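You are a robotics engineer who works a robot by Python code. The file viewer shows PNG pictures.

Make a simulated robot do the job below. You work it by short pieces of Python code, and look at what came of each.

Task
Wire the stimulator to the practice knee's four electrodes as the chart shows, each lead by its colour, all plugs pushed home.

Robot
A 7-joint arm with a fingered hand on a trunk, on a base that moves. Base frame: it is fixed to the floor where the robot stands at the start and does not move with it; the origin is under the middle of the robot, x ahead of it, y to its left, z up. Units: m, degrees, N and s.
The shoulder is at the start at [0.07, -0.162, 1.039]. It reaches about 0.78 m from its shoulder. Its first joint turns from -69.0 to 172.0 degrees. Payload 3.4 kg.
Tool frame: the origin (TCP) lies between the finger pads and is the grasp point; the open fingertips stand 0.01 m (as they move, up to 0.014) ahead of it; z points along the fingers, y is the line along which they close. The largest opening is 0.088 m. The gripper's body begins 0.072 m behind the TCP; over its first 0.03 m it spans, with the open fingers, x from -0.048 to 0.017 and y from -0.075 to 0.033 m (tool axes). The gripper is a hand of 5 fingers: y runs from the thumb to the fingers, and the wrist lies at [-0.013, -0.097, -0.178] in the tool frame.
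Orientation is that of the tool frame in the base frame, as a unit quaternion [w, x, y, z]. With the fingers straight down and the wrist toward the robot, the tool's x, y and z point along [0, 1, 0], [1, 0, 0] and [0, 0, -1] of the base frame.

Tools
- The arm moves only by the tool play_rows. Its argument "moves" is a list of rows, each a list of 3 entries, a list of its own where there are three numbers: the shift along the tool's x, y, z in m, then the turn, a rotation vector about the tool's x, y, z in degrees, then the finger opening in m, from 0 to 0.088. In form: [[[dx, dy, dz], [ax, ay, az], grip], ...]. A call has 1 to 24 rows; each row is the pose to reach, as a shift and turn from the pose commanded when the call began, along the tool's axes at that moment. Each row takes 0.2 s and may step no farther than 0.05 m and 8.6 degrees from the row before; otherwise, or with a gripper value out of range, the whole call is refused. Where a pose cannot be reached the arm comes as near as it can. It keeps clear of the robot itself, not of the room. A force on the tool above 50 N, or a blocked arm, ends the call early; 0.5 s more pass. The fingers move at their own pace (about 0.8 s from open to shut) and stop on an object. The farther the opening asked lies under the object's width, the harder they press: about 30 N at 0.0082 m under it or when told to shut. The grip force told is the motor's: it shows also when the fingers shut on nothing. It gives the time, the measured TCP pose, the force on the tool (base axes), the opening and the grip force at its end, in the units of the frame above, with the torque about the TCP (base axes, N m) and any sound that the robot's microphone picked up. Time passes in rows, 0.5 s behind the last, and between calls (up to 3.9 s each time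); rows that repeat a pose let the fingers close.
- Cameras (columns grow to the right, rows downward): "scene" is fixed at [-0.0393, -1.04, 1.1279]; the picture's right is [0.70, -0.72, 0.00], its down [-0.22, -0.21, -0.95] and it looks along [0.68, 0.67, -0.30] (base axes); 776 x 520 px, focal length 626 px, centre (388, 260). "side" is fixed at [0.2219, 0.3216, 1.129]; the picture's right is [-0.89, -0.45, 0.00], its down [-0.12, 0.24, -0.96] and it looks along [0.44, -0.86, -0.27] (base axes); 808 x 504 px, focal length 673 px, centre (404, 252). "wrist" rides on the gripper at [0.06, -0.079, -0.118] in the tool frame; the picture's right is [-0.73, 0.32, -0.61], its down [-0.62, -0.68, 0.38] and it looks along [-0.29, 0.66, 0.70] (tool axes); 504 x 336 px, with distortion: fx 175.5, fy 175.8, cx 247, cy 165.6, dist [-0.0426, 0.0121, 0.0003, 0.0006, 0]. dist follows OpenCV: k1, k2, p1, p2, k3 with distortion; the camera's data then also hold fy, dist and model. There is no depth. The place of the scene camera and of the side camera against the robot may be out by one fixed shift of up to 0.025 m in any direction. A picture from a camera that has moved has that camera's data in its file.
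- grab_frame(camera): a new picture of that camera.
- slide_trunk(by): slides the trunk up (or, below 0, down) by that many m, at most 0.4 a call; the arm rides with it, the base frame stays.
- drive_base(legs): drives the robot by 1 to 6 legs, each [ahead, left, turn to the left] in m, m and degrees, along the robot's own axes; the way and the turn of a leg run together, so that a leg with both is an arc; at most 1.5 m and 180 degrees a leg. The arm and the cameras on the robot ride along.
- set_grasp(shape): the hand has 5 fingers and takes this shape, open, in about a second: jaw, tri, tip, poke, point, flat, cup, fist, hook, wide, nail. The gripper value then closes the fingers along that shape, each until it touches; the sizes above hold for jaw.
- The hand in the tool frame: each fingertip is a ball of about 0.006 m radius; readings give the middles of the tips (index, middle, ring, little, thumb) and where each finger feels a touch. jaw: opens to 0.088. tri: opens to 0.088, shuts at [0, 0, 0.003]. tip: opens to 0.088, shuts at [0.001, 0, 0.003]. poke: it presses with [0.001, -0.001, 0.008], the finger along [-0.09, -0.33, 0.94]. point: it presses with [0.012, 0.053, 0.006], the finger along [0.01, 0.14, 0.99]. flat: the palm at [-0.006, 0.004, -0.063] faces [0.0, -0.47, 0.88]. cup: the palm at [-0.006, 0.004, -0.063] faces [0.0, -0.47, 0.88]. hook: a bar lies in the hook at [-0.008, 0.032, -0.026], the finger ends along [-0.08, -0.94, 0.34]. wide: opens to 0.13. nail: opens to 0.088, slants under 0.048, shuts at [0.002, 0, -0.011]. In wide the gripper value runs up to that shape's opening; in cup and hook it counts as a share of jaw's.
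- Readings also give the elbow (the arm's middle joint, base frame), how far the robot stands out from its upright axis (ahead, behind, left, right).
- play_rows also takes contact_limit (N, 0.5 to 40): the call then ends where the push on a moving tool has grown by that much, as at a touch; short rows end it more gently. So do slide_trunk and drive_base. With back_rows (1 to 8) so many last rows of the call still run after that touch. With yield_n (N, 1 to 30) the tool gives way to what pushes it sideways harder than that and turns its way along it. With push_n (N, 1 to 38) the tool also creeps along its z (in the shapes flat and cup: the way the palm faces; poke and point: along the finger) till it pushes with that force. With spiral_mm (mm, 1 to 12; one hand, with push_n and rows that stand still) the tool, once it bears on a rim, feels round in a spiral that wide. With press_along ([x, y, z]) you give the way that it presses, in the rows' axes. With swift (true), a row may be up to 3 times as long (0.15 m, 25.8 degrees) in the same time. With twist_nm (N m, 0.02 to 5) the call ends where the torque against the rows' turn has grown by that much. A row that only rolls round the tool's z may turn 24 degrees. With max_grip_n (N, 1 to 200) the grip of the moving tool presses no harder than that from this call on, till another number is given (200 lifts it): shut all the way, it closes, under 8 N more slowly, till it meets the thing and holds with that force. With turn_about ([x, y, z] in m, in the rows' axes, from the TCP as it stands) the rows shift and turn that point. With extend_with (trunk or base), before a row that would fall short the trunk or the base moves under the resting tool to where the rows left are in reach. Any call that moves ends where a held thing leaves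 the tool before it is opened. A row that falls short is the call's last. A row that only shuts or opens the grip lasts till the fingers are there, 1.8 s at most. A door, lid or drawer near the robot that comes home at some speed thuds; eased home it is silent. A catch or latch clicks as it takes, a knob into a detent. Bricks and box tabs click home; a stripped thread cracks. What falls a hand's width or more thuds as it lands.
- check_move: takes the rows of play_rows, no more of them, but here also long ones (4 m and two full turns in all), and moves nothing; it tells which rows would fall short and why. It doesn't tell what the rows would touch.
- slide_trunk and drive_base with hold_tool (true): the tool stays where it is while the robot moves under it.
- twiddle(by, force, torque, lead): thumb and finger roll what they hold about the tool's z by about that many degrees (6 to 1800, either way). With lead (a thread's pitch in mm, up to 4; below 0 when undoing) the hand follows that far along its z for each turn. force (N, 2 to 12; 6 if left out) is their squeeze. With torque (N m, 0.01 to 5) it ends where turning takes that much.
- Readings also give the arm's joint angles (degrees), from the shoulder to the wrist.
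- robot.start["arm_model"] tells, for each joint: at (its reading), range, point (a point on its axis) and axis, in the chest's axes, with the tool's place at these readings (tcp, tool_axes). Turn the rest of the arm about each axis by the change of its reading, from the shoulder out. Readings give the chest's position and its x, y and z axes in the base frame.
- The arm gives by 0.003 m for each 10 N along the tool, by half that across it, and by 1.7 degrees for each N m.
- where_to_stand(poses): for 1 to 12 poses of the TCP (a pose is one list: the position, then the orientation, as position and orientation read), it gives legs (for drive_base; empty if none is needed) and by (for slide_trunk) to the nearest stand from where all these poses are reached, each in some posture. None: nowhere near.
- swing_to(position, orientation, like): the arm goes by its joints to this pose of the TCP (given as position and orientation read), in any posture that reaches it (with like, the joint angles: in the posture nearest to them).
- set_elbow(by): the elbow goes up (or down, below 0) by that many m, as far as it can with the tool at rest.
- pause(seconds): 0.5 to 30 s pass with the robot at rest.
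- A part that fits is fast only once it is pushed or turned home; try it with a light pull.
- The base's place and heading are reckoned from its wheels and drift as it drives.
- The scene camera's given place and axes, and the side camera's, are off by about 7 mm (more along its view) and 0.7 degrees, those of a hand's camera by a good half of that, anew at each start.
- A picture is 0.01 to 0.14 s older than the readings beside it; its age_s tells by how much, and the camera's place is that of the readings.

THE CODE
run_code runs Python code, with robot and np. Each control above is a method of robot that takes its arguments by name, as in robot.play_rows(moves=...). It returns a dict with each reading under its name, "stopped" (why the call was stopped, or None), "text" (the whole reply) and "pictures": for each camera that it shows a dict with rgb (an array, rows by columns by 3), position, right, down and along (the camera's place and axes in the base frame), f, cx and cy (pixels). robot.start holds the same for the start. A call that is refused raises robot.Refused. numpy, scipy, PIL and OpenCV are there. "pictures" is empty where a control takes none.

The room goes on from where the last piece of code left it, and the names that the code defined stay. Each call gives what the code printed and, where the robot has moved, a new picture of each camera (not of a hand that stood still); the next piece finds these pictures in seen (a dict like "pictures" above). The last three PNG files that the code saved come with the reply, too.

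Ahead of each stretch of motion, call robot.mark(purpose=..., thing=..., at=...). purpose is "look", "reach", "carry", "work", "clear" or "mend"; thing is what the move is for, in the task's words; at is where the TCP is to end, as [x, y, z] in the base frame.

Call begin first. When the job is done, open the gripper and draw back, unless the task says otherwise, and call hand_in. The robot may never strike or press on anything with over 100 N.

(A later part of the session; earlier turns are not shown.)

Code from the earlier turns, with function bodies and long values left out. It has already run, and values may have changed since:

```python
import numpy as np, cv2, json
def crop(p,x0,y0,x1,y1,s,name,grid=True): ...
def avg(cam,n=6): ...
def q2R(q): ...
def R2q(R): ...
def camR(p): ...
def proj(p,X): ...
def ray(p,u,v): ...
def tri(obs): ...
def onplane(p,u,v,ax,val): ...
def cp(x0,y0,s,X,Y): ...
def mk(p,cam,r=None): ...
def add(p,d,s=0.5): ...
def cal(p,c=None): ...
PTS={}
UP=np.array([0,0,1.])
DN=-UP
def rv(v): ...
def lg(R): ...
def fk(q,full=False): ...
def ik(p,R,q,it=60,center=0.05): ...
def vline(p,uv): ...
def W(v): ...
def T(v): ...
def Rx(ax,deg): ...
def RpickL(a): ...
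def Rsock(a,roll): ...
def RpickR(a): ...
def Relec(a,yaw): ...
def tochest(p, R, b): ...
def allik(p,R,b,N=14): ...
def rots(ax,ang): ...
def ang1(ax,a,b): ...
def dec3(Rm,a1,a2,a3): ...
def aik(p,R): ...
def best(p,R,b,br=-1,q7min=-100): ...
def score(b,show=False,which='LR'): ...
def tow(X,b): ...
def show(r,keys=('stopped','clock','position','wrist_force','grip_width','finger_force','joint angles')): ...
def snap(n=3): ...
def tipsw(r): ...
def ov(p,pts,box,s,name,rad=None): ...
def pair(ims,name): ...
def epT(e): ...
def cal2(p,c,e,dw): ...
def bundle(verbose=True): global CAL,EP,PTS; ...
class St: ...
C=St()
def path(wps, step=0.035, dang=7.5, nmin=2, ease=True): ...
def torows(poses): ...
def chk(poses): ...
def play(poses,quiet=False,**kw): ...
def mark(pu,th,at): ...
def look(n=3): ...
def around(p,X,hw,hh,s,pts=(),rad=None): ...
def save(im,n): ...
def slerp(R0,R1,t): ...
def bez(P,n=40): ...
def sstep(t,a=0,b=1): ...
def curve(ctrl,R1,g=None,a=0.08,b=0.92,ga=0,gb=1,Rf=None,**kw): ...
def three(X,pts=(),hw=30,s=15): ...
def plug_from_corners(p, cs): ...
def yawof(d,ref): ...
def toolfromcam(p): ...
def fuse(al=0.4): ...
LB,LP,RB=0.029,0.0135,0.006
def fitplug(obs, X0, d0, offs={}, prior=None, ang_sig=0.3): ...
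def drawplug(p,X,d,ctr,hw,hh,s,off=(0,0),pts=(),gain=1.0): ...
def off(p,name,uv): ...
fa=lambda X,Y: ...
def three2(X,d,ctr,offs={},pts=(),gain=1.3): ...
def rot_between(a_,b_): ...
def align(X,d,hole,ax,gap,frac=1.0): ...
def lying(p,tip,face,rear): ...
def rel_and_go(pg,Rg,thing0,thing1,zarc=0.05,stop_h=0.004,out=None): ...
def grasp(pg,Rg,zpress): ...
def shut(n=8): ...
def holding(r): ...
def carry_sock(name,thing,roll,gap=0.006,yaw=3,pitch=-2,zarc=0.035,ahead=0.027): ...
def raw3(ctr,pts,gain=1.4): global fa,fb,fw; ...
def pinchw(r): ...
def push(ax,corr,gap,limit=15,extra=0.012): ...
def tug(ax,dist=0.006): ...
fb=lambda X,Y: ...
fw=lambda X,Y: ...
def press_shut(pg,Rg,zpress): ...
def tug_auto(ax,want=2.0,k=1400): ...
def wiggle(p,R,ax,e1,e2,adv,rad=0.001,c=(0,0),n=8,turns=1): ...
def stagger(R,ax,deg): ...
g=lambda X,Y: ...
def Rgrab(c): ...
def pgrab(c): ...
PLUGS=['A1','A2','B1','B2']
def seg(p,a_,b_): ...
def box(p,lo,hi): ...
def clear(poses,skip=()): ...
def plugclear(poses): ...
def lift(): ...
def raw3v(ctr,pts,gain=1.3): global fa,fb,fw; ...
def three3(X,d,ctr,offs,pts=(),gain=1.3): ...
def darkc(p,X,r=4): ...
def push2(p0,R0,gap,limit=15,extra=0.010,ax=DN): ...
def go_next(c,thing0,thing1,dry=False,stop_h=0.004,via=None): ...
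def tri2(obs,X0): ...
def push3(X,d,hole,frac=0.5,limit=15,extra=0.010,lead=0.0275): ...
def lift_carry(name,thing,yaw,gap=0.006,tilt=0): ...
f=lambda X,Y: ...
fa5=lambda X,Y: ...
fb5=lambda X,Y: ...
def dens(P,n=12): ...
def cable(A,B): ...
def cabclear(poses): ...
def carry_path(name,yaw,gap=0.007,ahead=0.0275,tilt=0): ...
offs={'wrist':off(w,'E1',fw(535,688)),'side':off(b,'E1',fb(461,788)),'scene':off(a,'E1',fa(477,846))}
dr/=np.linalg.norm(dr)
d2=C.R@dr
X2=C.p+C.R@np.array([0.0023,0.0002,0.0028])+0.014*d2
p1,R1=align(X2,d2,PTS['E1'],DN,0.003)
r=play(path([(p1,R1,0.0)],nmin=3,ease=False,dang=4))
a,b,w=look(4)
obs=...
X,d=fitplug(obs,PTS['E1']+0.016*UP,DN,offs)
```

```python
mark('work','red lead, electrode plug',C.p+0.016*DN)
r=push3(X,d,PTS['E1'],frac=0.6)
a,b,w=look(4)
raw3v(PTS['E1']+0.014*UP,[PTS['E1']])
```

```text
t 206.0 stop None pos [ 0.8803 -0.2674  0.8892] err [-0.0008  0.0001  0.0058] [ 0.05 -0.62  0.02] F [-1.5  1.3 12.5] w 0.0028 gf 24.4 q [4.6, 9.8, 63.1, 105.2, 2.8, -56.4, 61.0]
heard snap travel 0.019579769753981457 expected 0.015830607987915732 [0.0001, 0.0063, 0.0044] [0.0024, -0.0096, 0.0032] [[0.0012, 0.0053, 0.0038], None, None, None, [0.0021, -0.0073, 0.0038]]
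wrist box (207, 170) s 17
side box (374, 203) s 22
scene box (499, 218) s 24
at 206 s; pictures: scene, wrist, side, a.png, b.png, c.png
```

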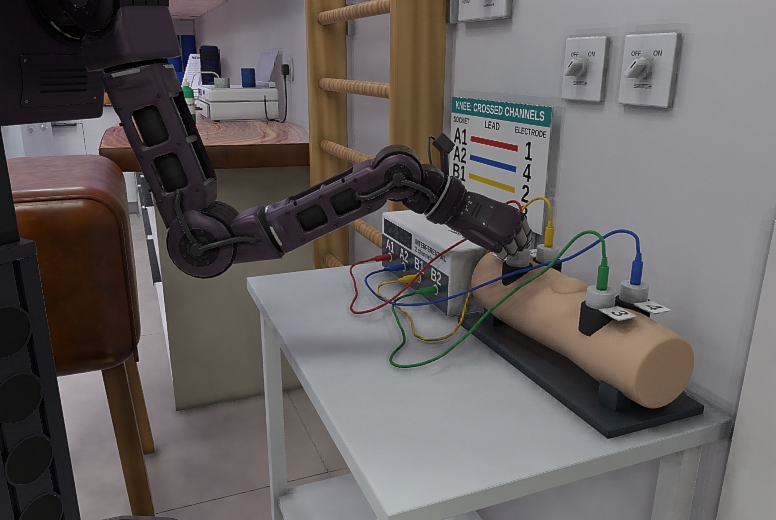

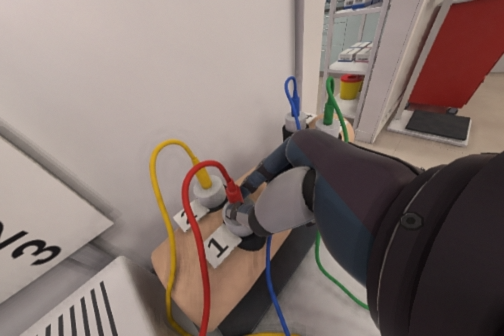

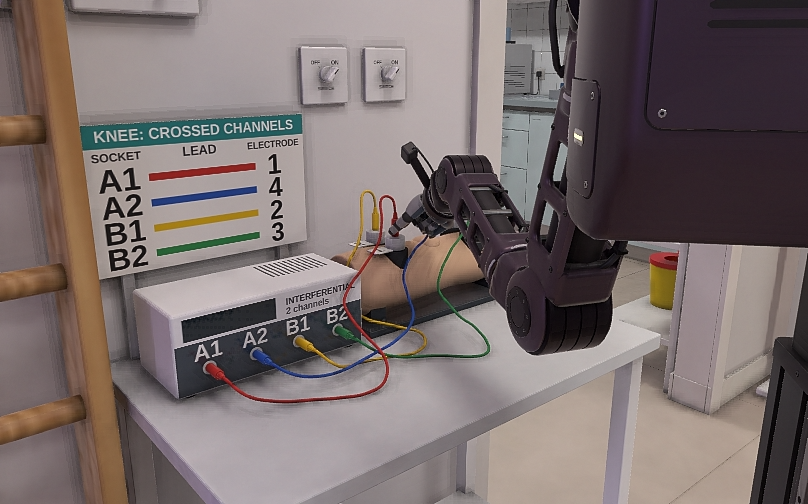

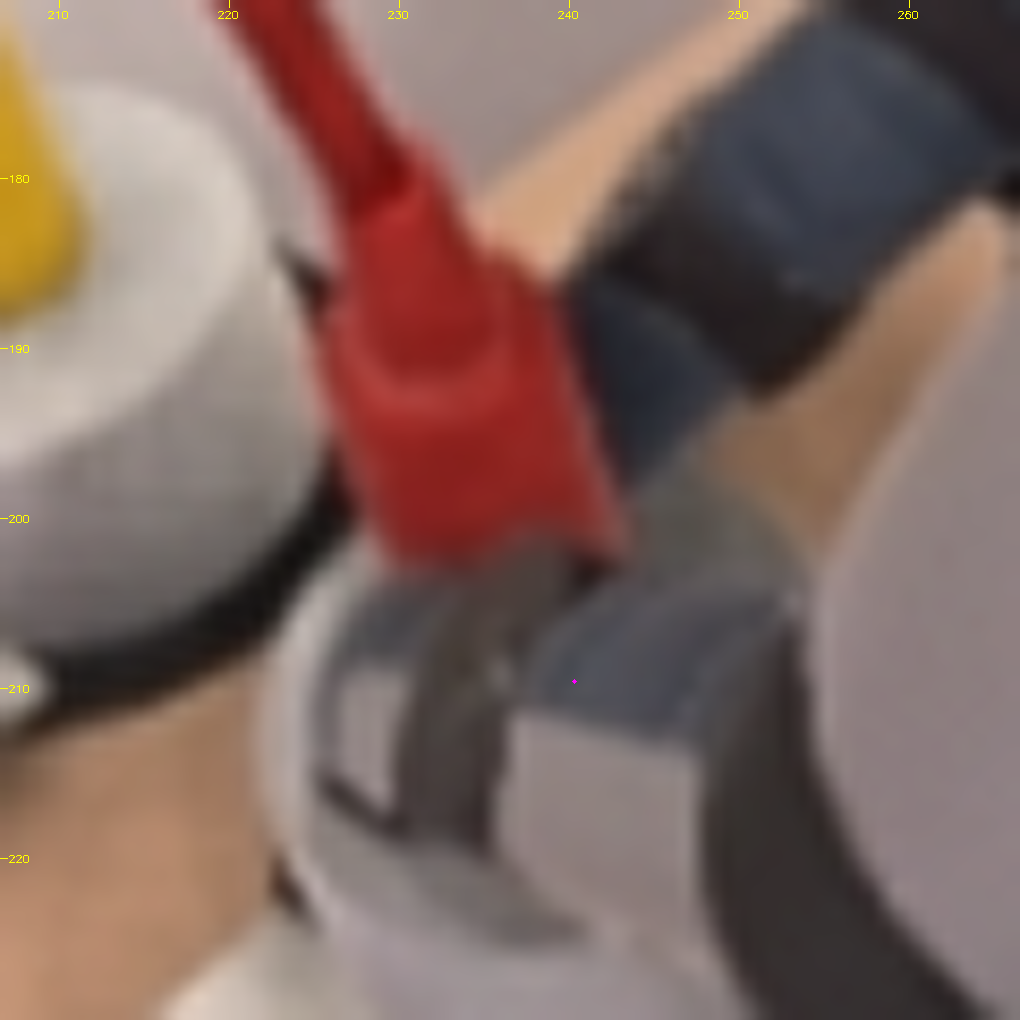

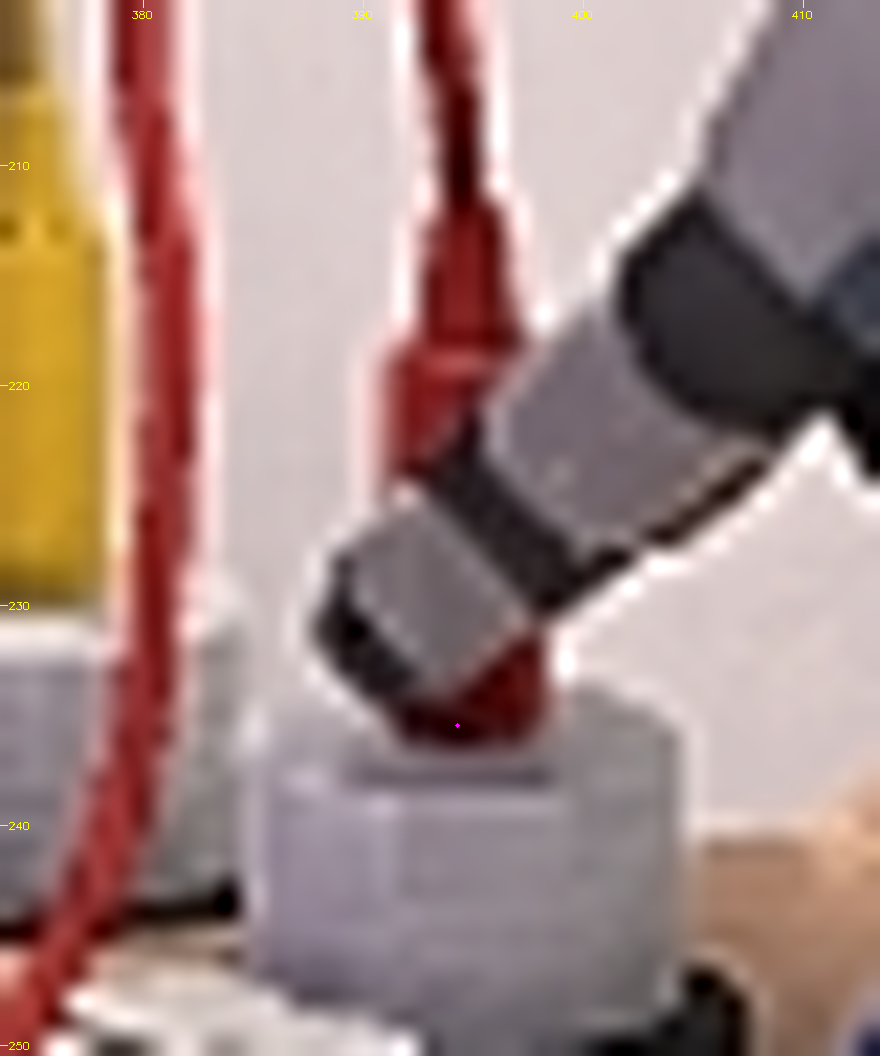

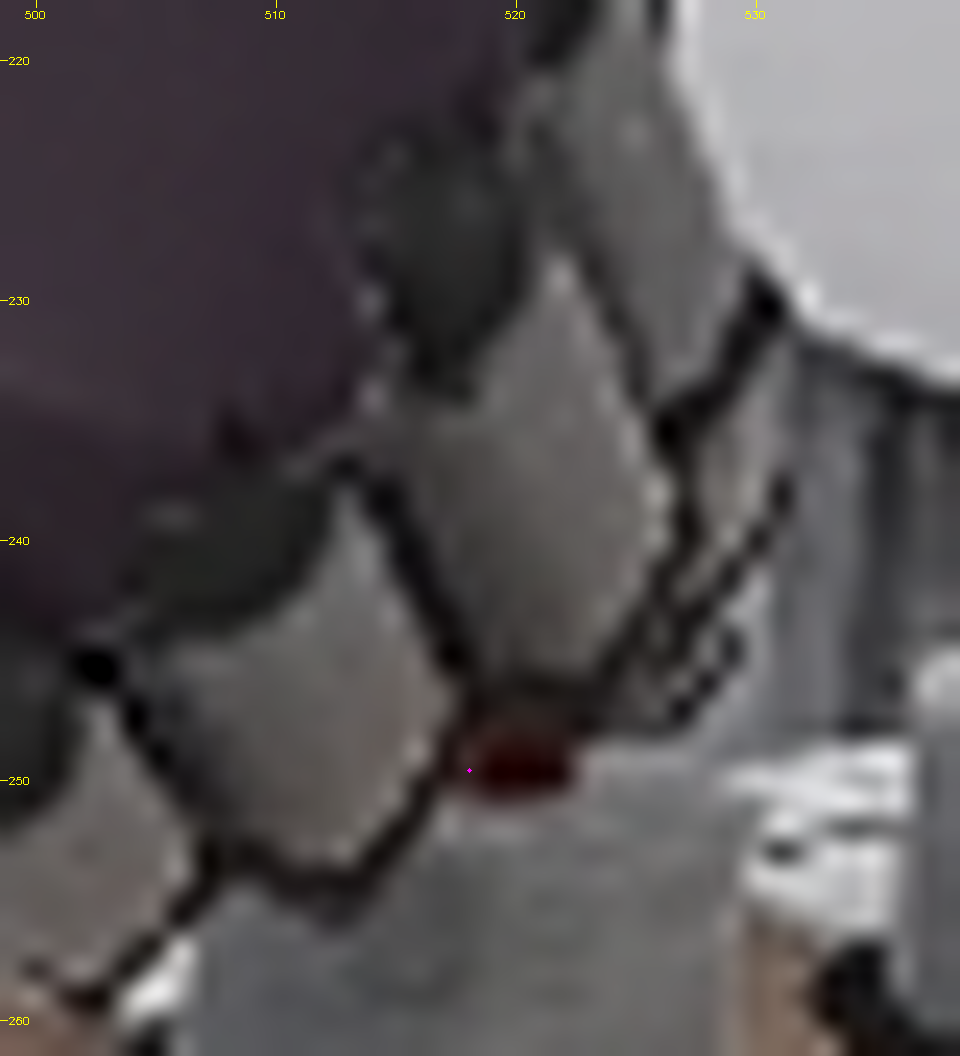

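```python
mark('work','red lead, electrode plug',C.p+0.0105*UP)
r=tug(DN,0.0105)
a,b,w=look(3)
save(drawplug(b,None,None,PTS['E1']+0.014*UP,20,24,22,pts=[PTS['E1']],gain=1.3),'b.png')
PLUGS.append('E1')
out=-C.R[:,2]; p0=C.p.copy(); R0=C.R.copy()
pe=p0+0.10*out+0.02*UP
s1=[(p0+0.008*out,R0,0.031),(p0+0.022*out,R0,0.031)]
Cp,Cg=C.p,C.g; C.p,C.g=s1[-1][0],0.031
s2=curve([p0+0.07*out,W([0.76,-0.34,1.0])],R0,g=0.06,ga=0.2); C.p,C.g=Cp,Cg
clear(s1+s2); cabclear(s1+s2); chk(s1+s2)
```

```text
t 207.3 stop None pos [ 0.8806 -0.2666  0.8929] err [-0.0005  0.0009 -0.001 ] [ 0.07 -0.04  0.01] F [-1.6  2.5 -3.6] w 0.003 gf 24.3 q [4.9, 9.9, 63.0, 106.3, 2.4, -58.4, 61.0]
pull 3.6 moved -0.009450838233934333 None
side box (374, 203) s 22
{'E1': (0.0138, 0, 1), 'pE1': (0.0087, 0, 1)}
[(np.float64(0.025), 18), (np.float64(0.026), 18), (np.float64(0.034), 18), (np.float64(0.056), 18), (np.float64(0.081), 18), (np.float64(0.095), 0), (np.float64(0.109), 18), (np.float64(0.115), 18)]
8 every row is in reach
fingertips at the last pose, as now bent (base frame): [[0.565, -0.621, 0.998], [0.519, -0.613, 1.026], [0.505, -0.613, 1.02], [0.495, -0.612, 1.015], [0.562, -0.604, 0.998]]
at 207 s; pictures: scene, wrist, side, b.png
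```

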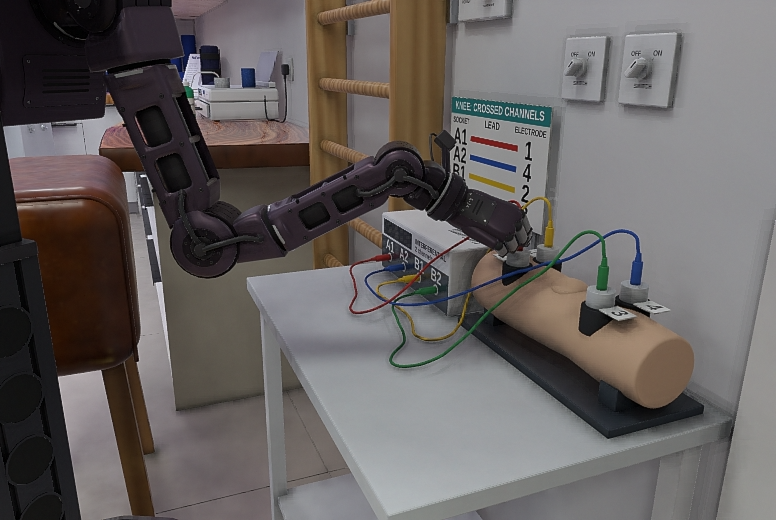

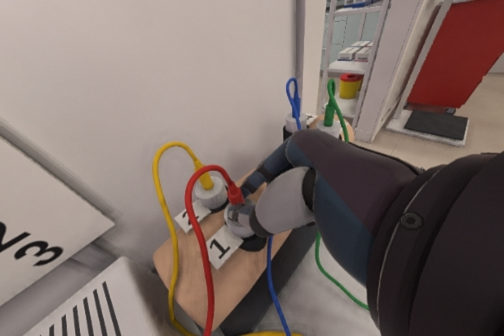

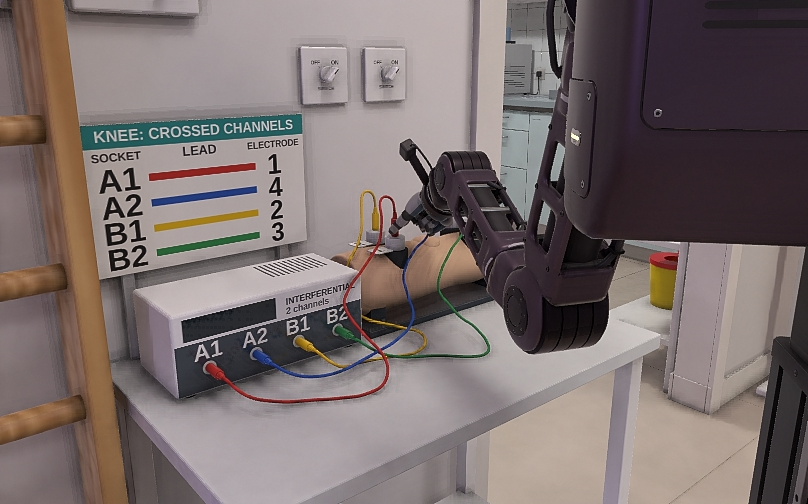

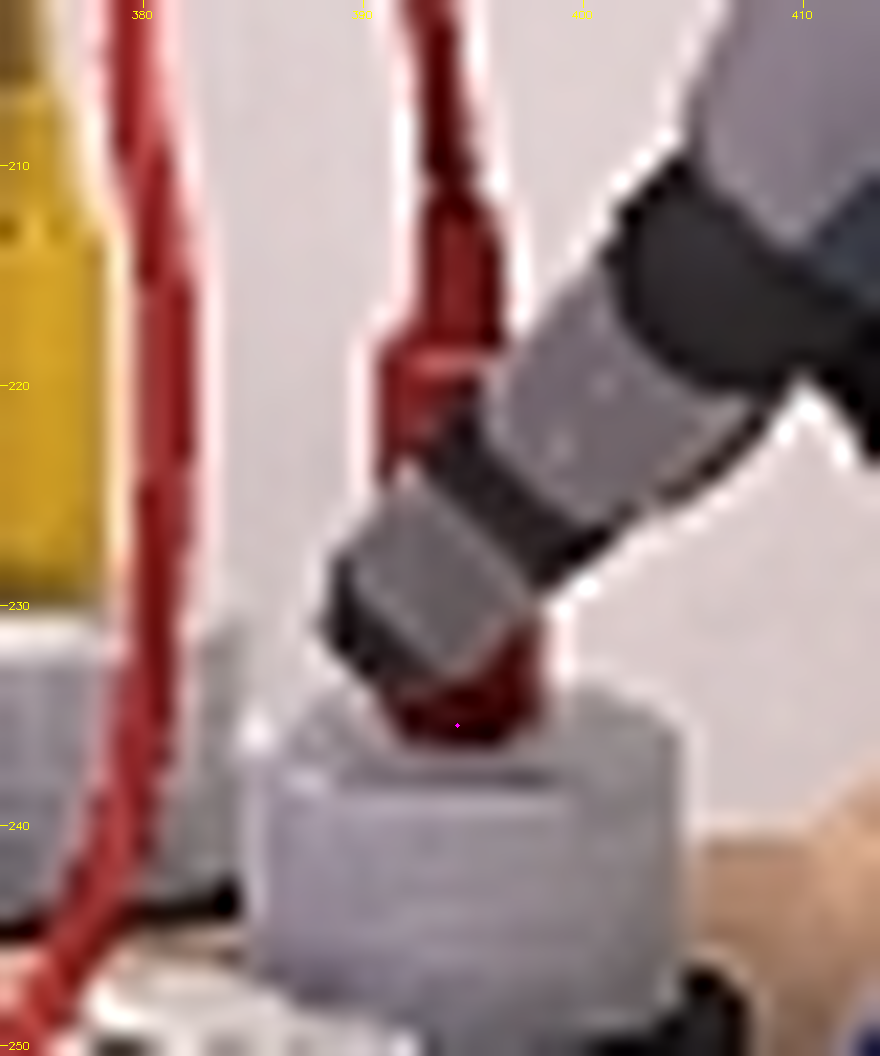

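```python
Cp,Cg=C.p,C.g; C.p,C.g=s1[-1][0],0.031
pe=W([0.75,-0.40,1.01])
s2=curve([p0+0.08*out,pe],R0,g=0.06,ga=0.3); C.p,C.g=Cp,Cg
m=min(clear((s1+s2)[1:]),cabclear(s1+s2)); t=chk(s1+s2)
assert m>0.008 and t.startswith('every row')
mark('clear','red lead, electrode plug',pe)
play([(p0,R0,0.031)],quiet=True)
r=play(s1+s2); print(r.get('heard'),r.get('touch'))
a,b,w=look(4)
crop(a,480,185,670,335,6,'a.png'); crop(b,185,305,385,410,6,'b.png'); crop(b,335,175,495,265,7,'c.png');
```

```text
{'E1': (0.0242, 0, 1), 'pE1': (0.0141, 0, 1)}
[(np.float64(0.025), 18), (np.float64(0.026), 18), (np.float64(0.032), 18), (np.float64(0.049), 18), (np.float64(0.068), 18), (np.float64(0.072), 0), (np.float64(0.083), 18), (np.float64(0.097), 18), (np.float64(0.111), 18), (np.float64(0.117), 18)]
10 every row is in reach
fingertips at the last pose, as now bent (base frame): [[0.532, -0.672, 1.008], [0.486, -0.664, 1.036], [0.472, -0.664, 1.03], [0.462, -0.663, 1.025], [0.529, -0.655, 1.008]]
t 212.4 stop None pos [ 0.7495 -0.3985  1.0101] err [-0.0005  0.0015  0.0001] [ 0.12 -0.02 -0.09] F [-0.7  0.  -0.2] w 0.0635 gf 0.0 q [-36.2, 19.3, 85.2, 123.5, 38.5, -68.8, 73.9]
None None
at 212 s; pictures: scene, wrist, side, a.png, b.png, c.png
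```

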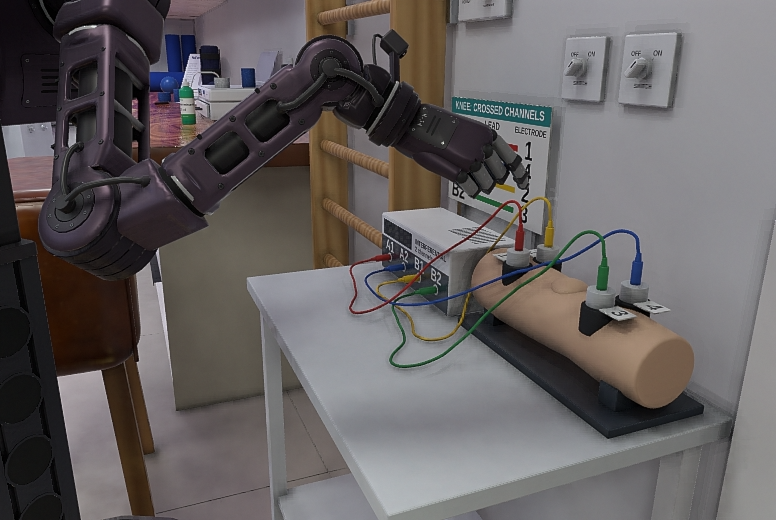

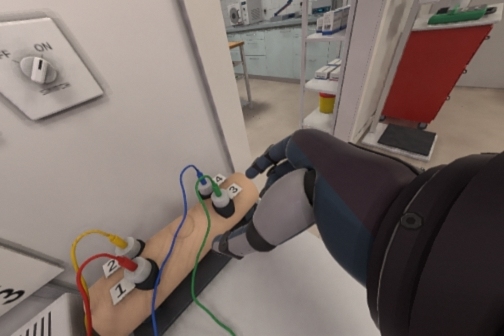

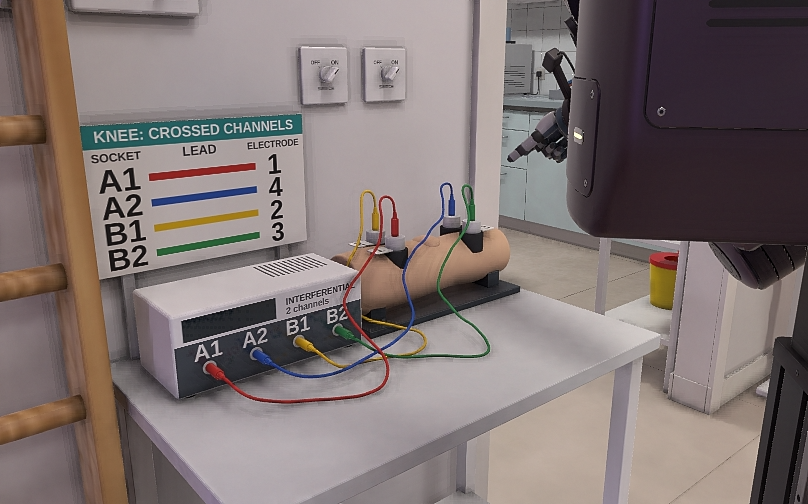

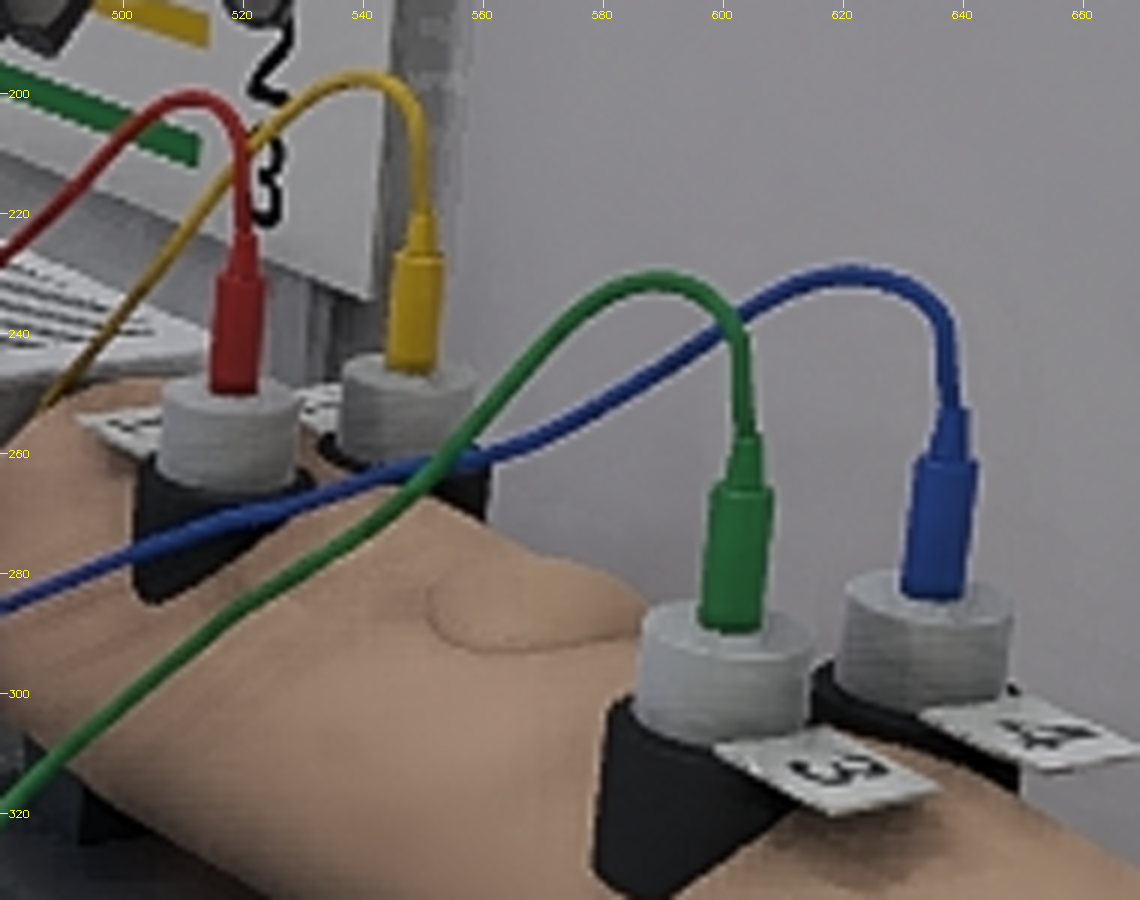

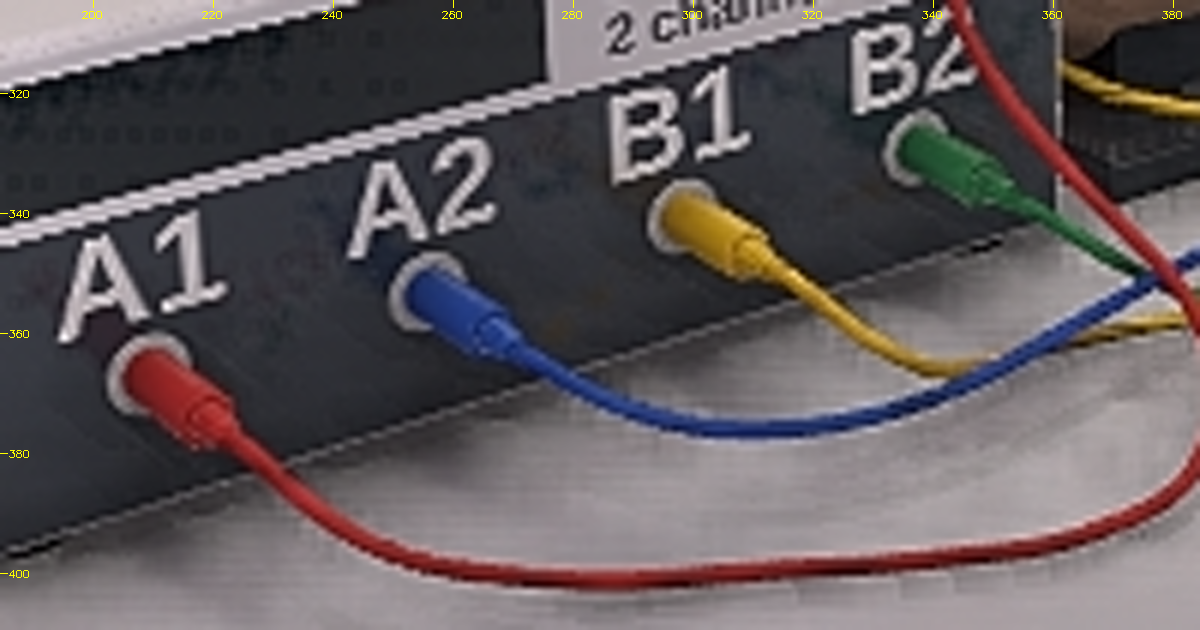

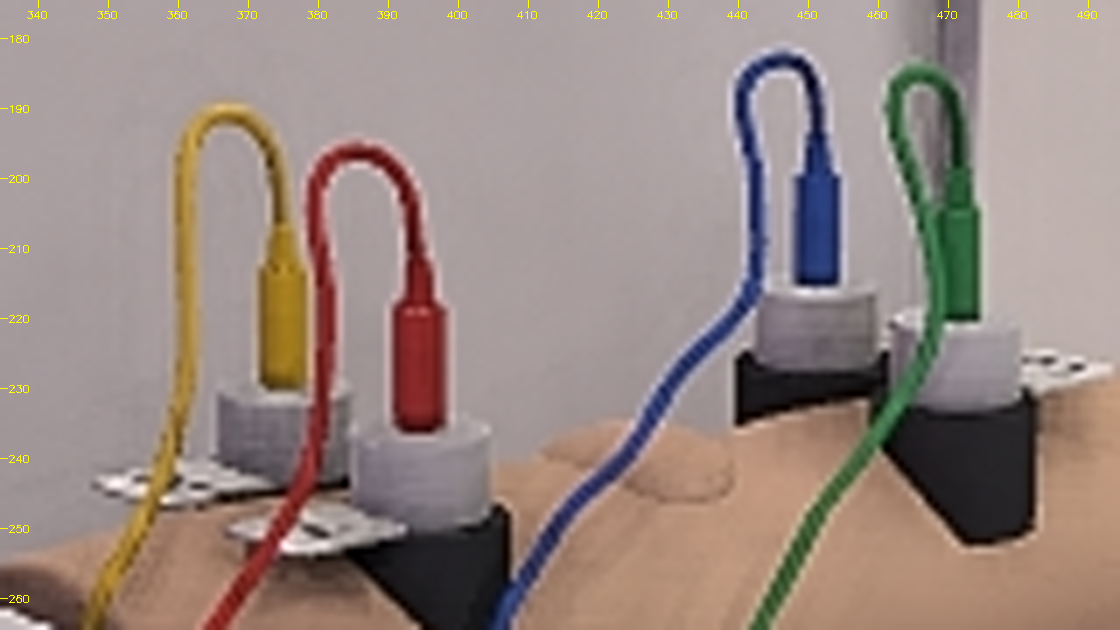

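```python
crop(a,355,235,455,310,11,'a.png')
s0=robot.start['pictures']
pair([crop(s0['scene']['rgb'],370,20,720,450,2,None,grid=False),crop(a,370,20,720,450,2,None,grid=False)],'b.png')
crop(w,60,150,270,336,5,'c.png');
```

```text
at 212 s; pictures: a.png, b.png, c.png
```

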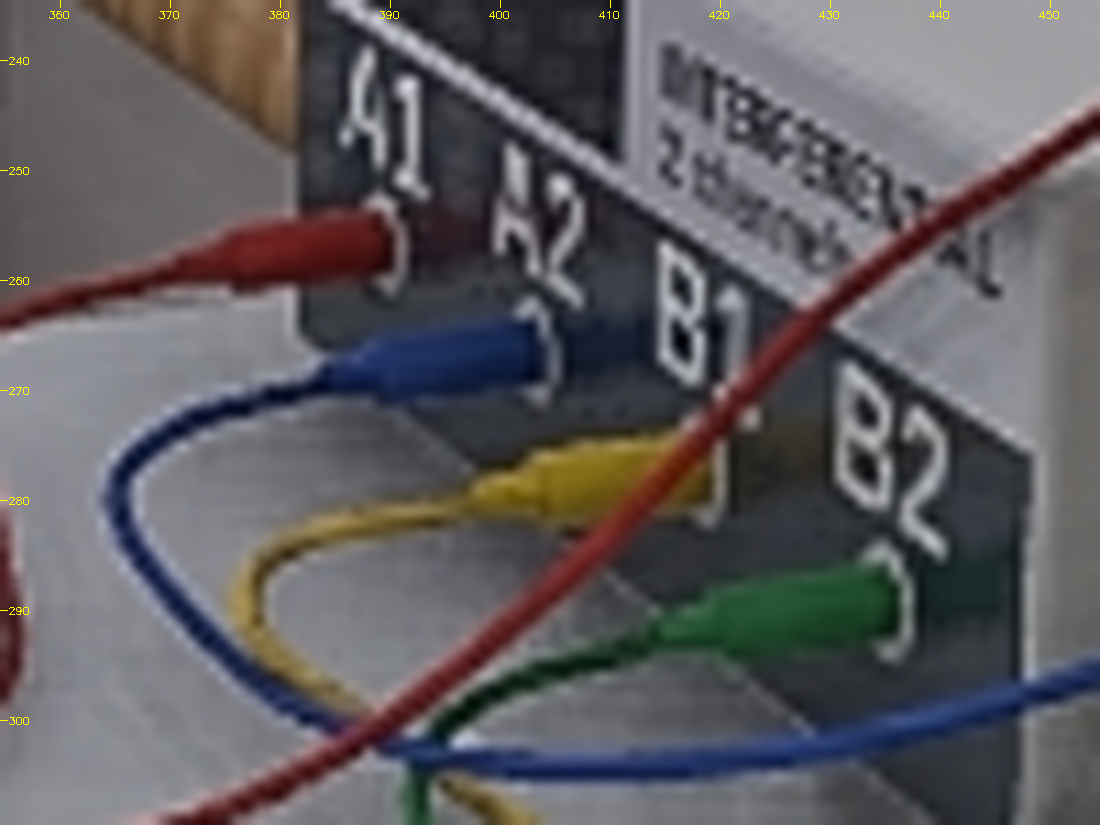

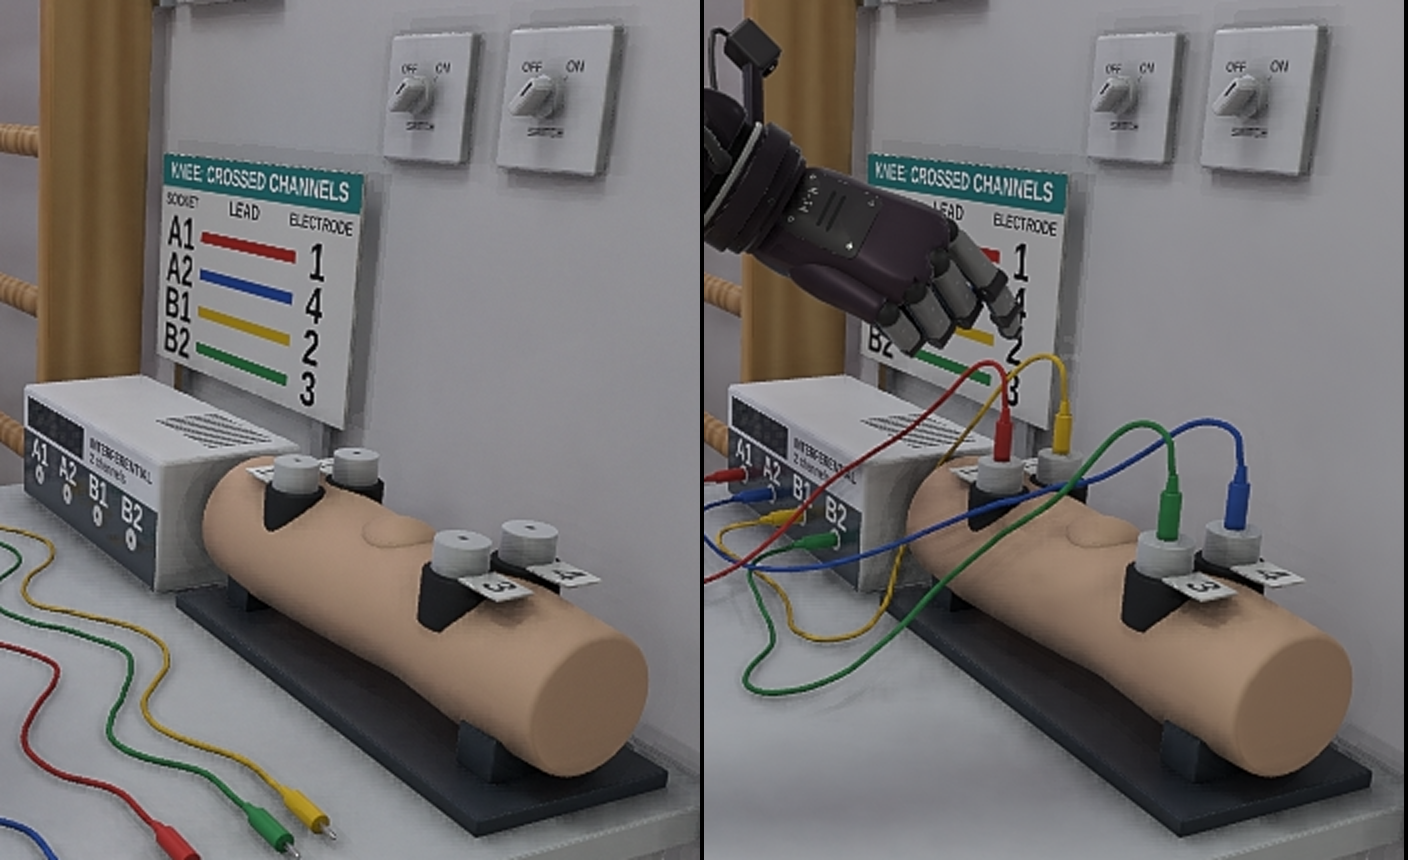

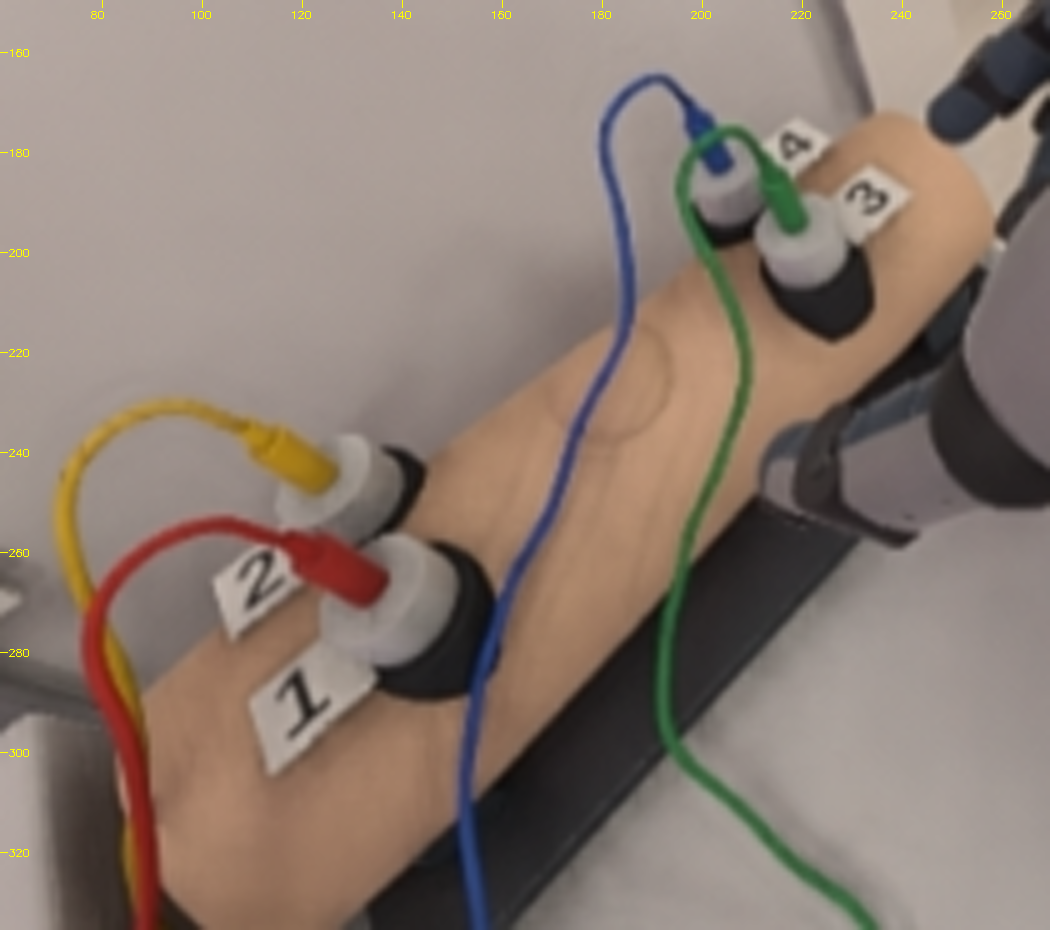

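Request:
hand_in()

```text
Handed in.
```

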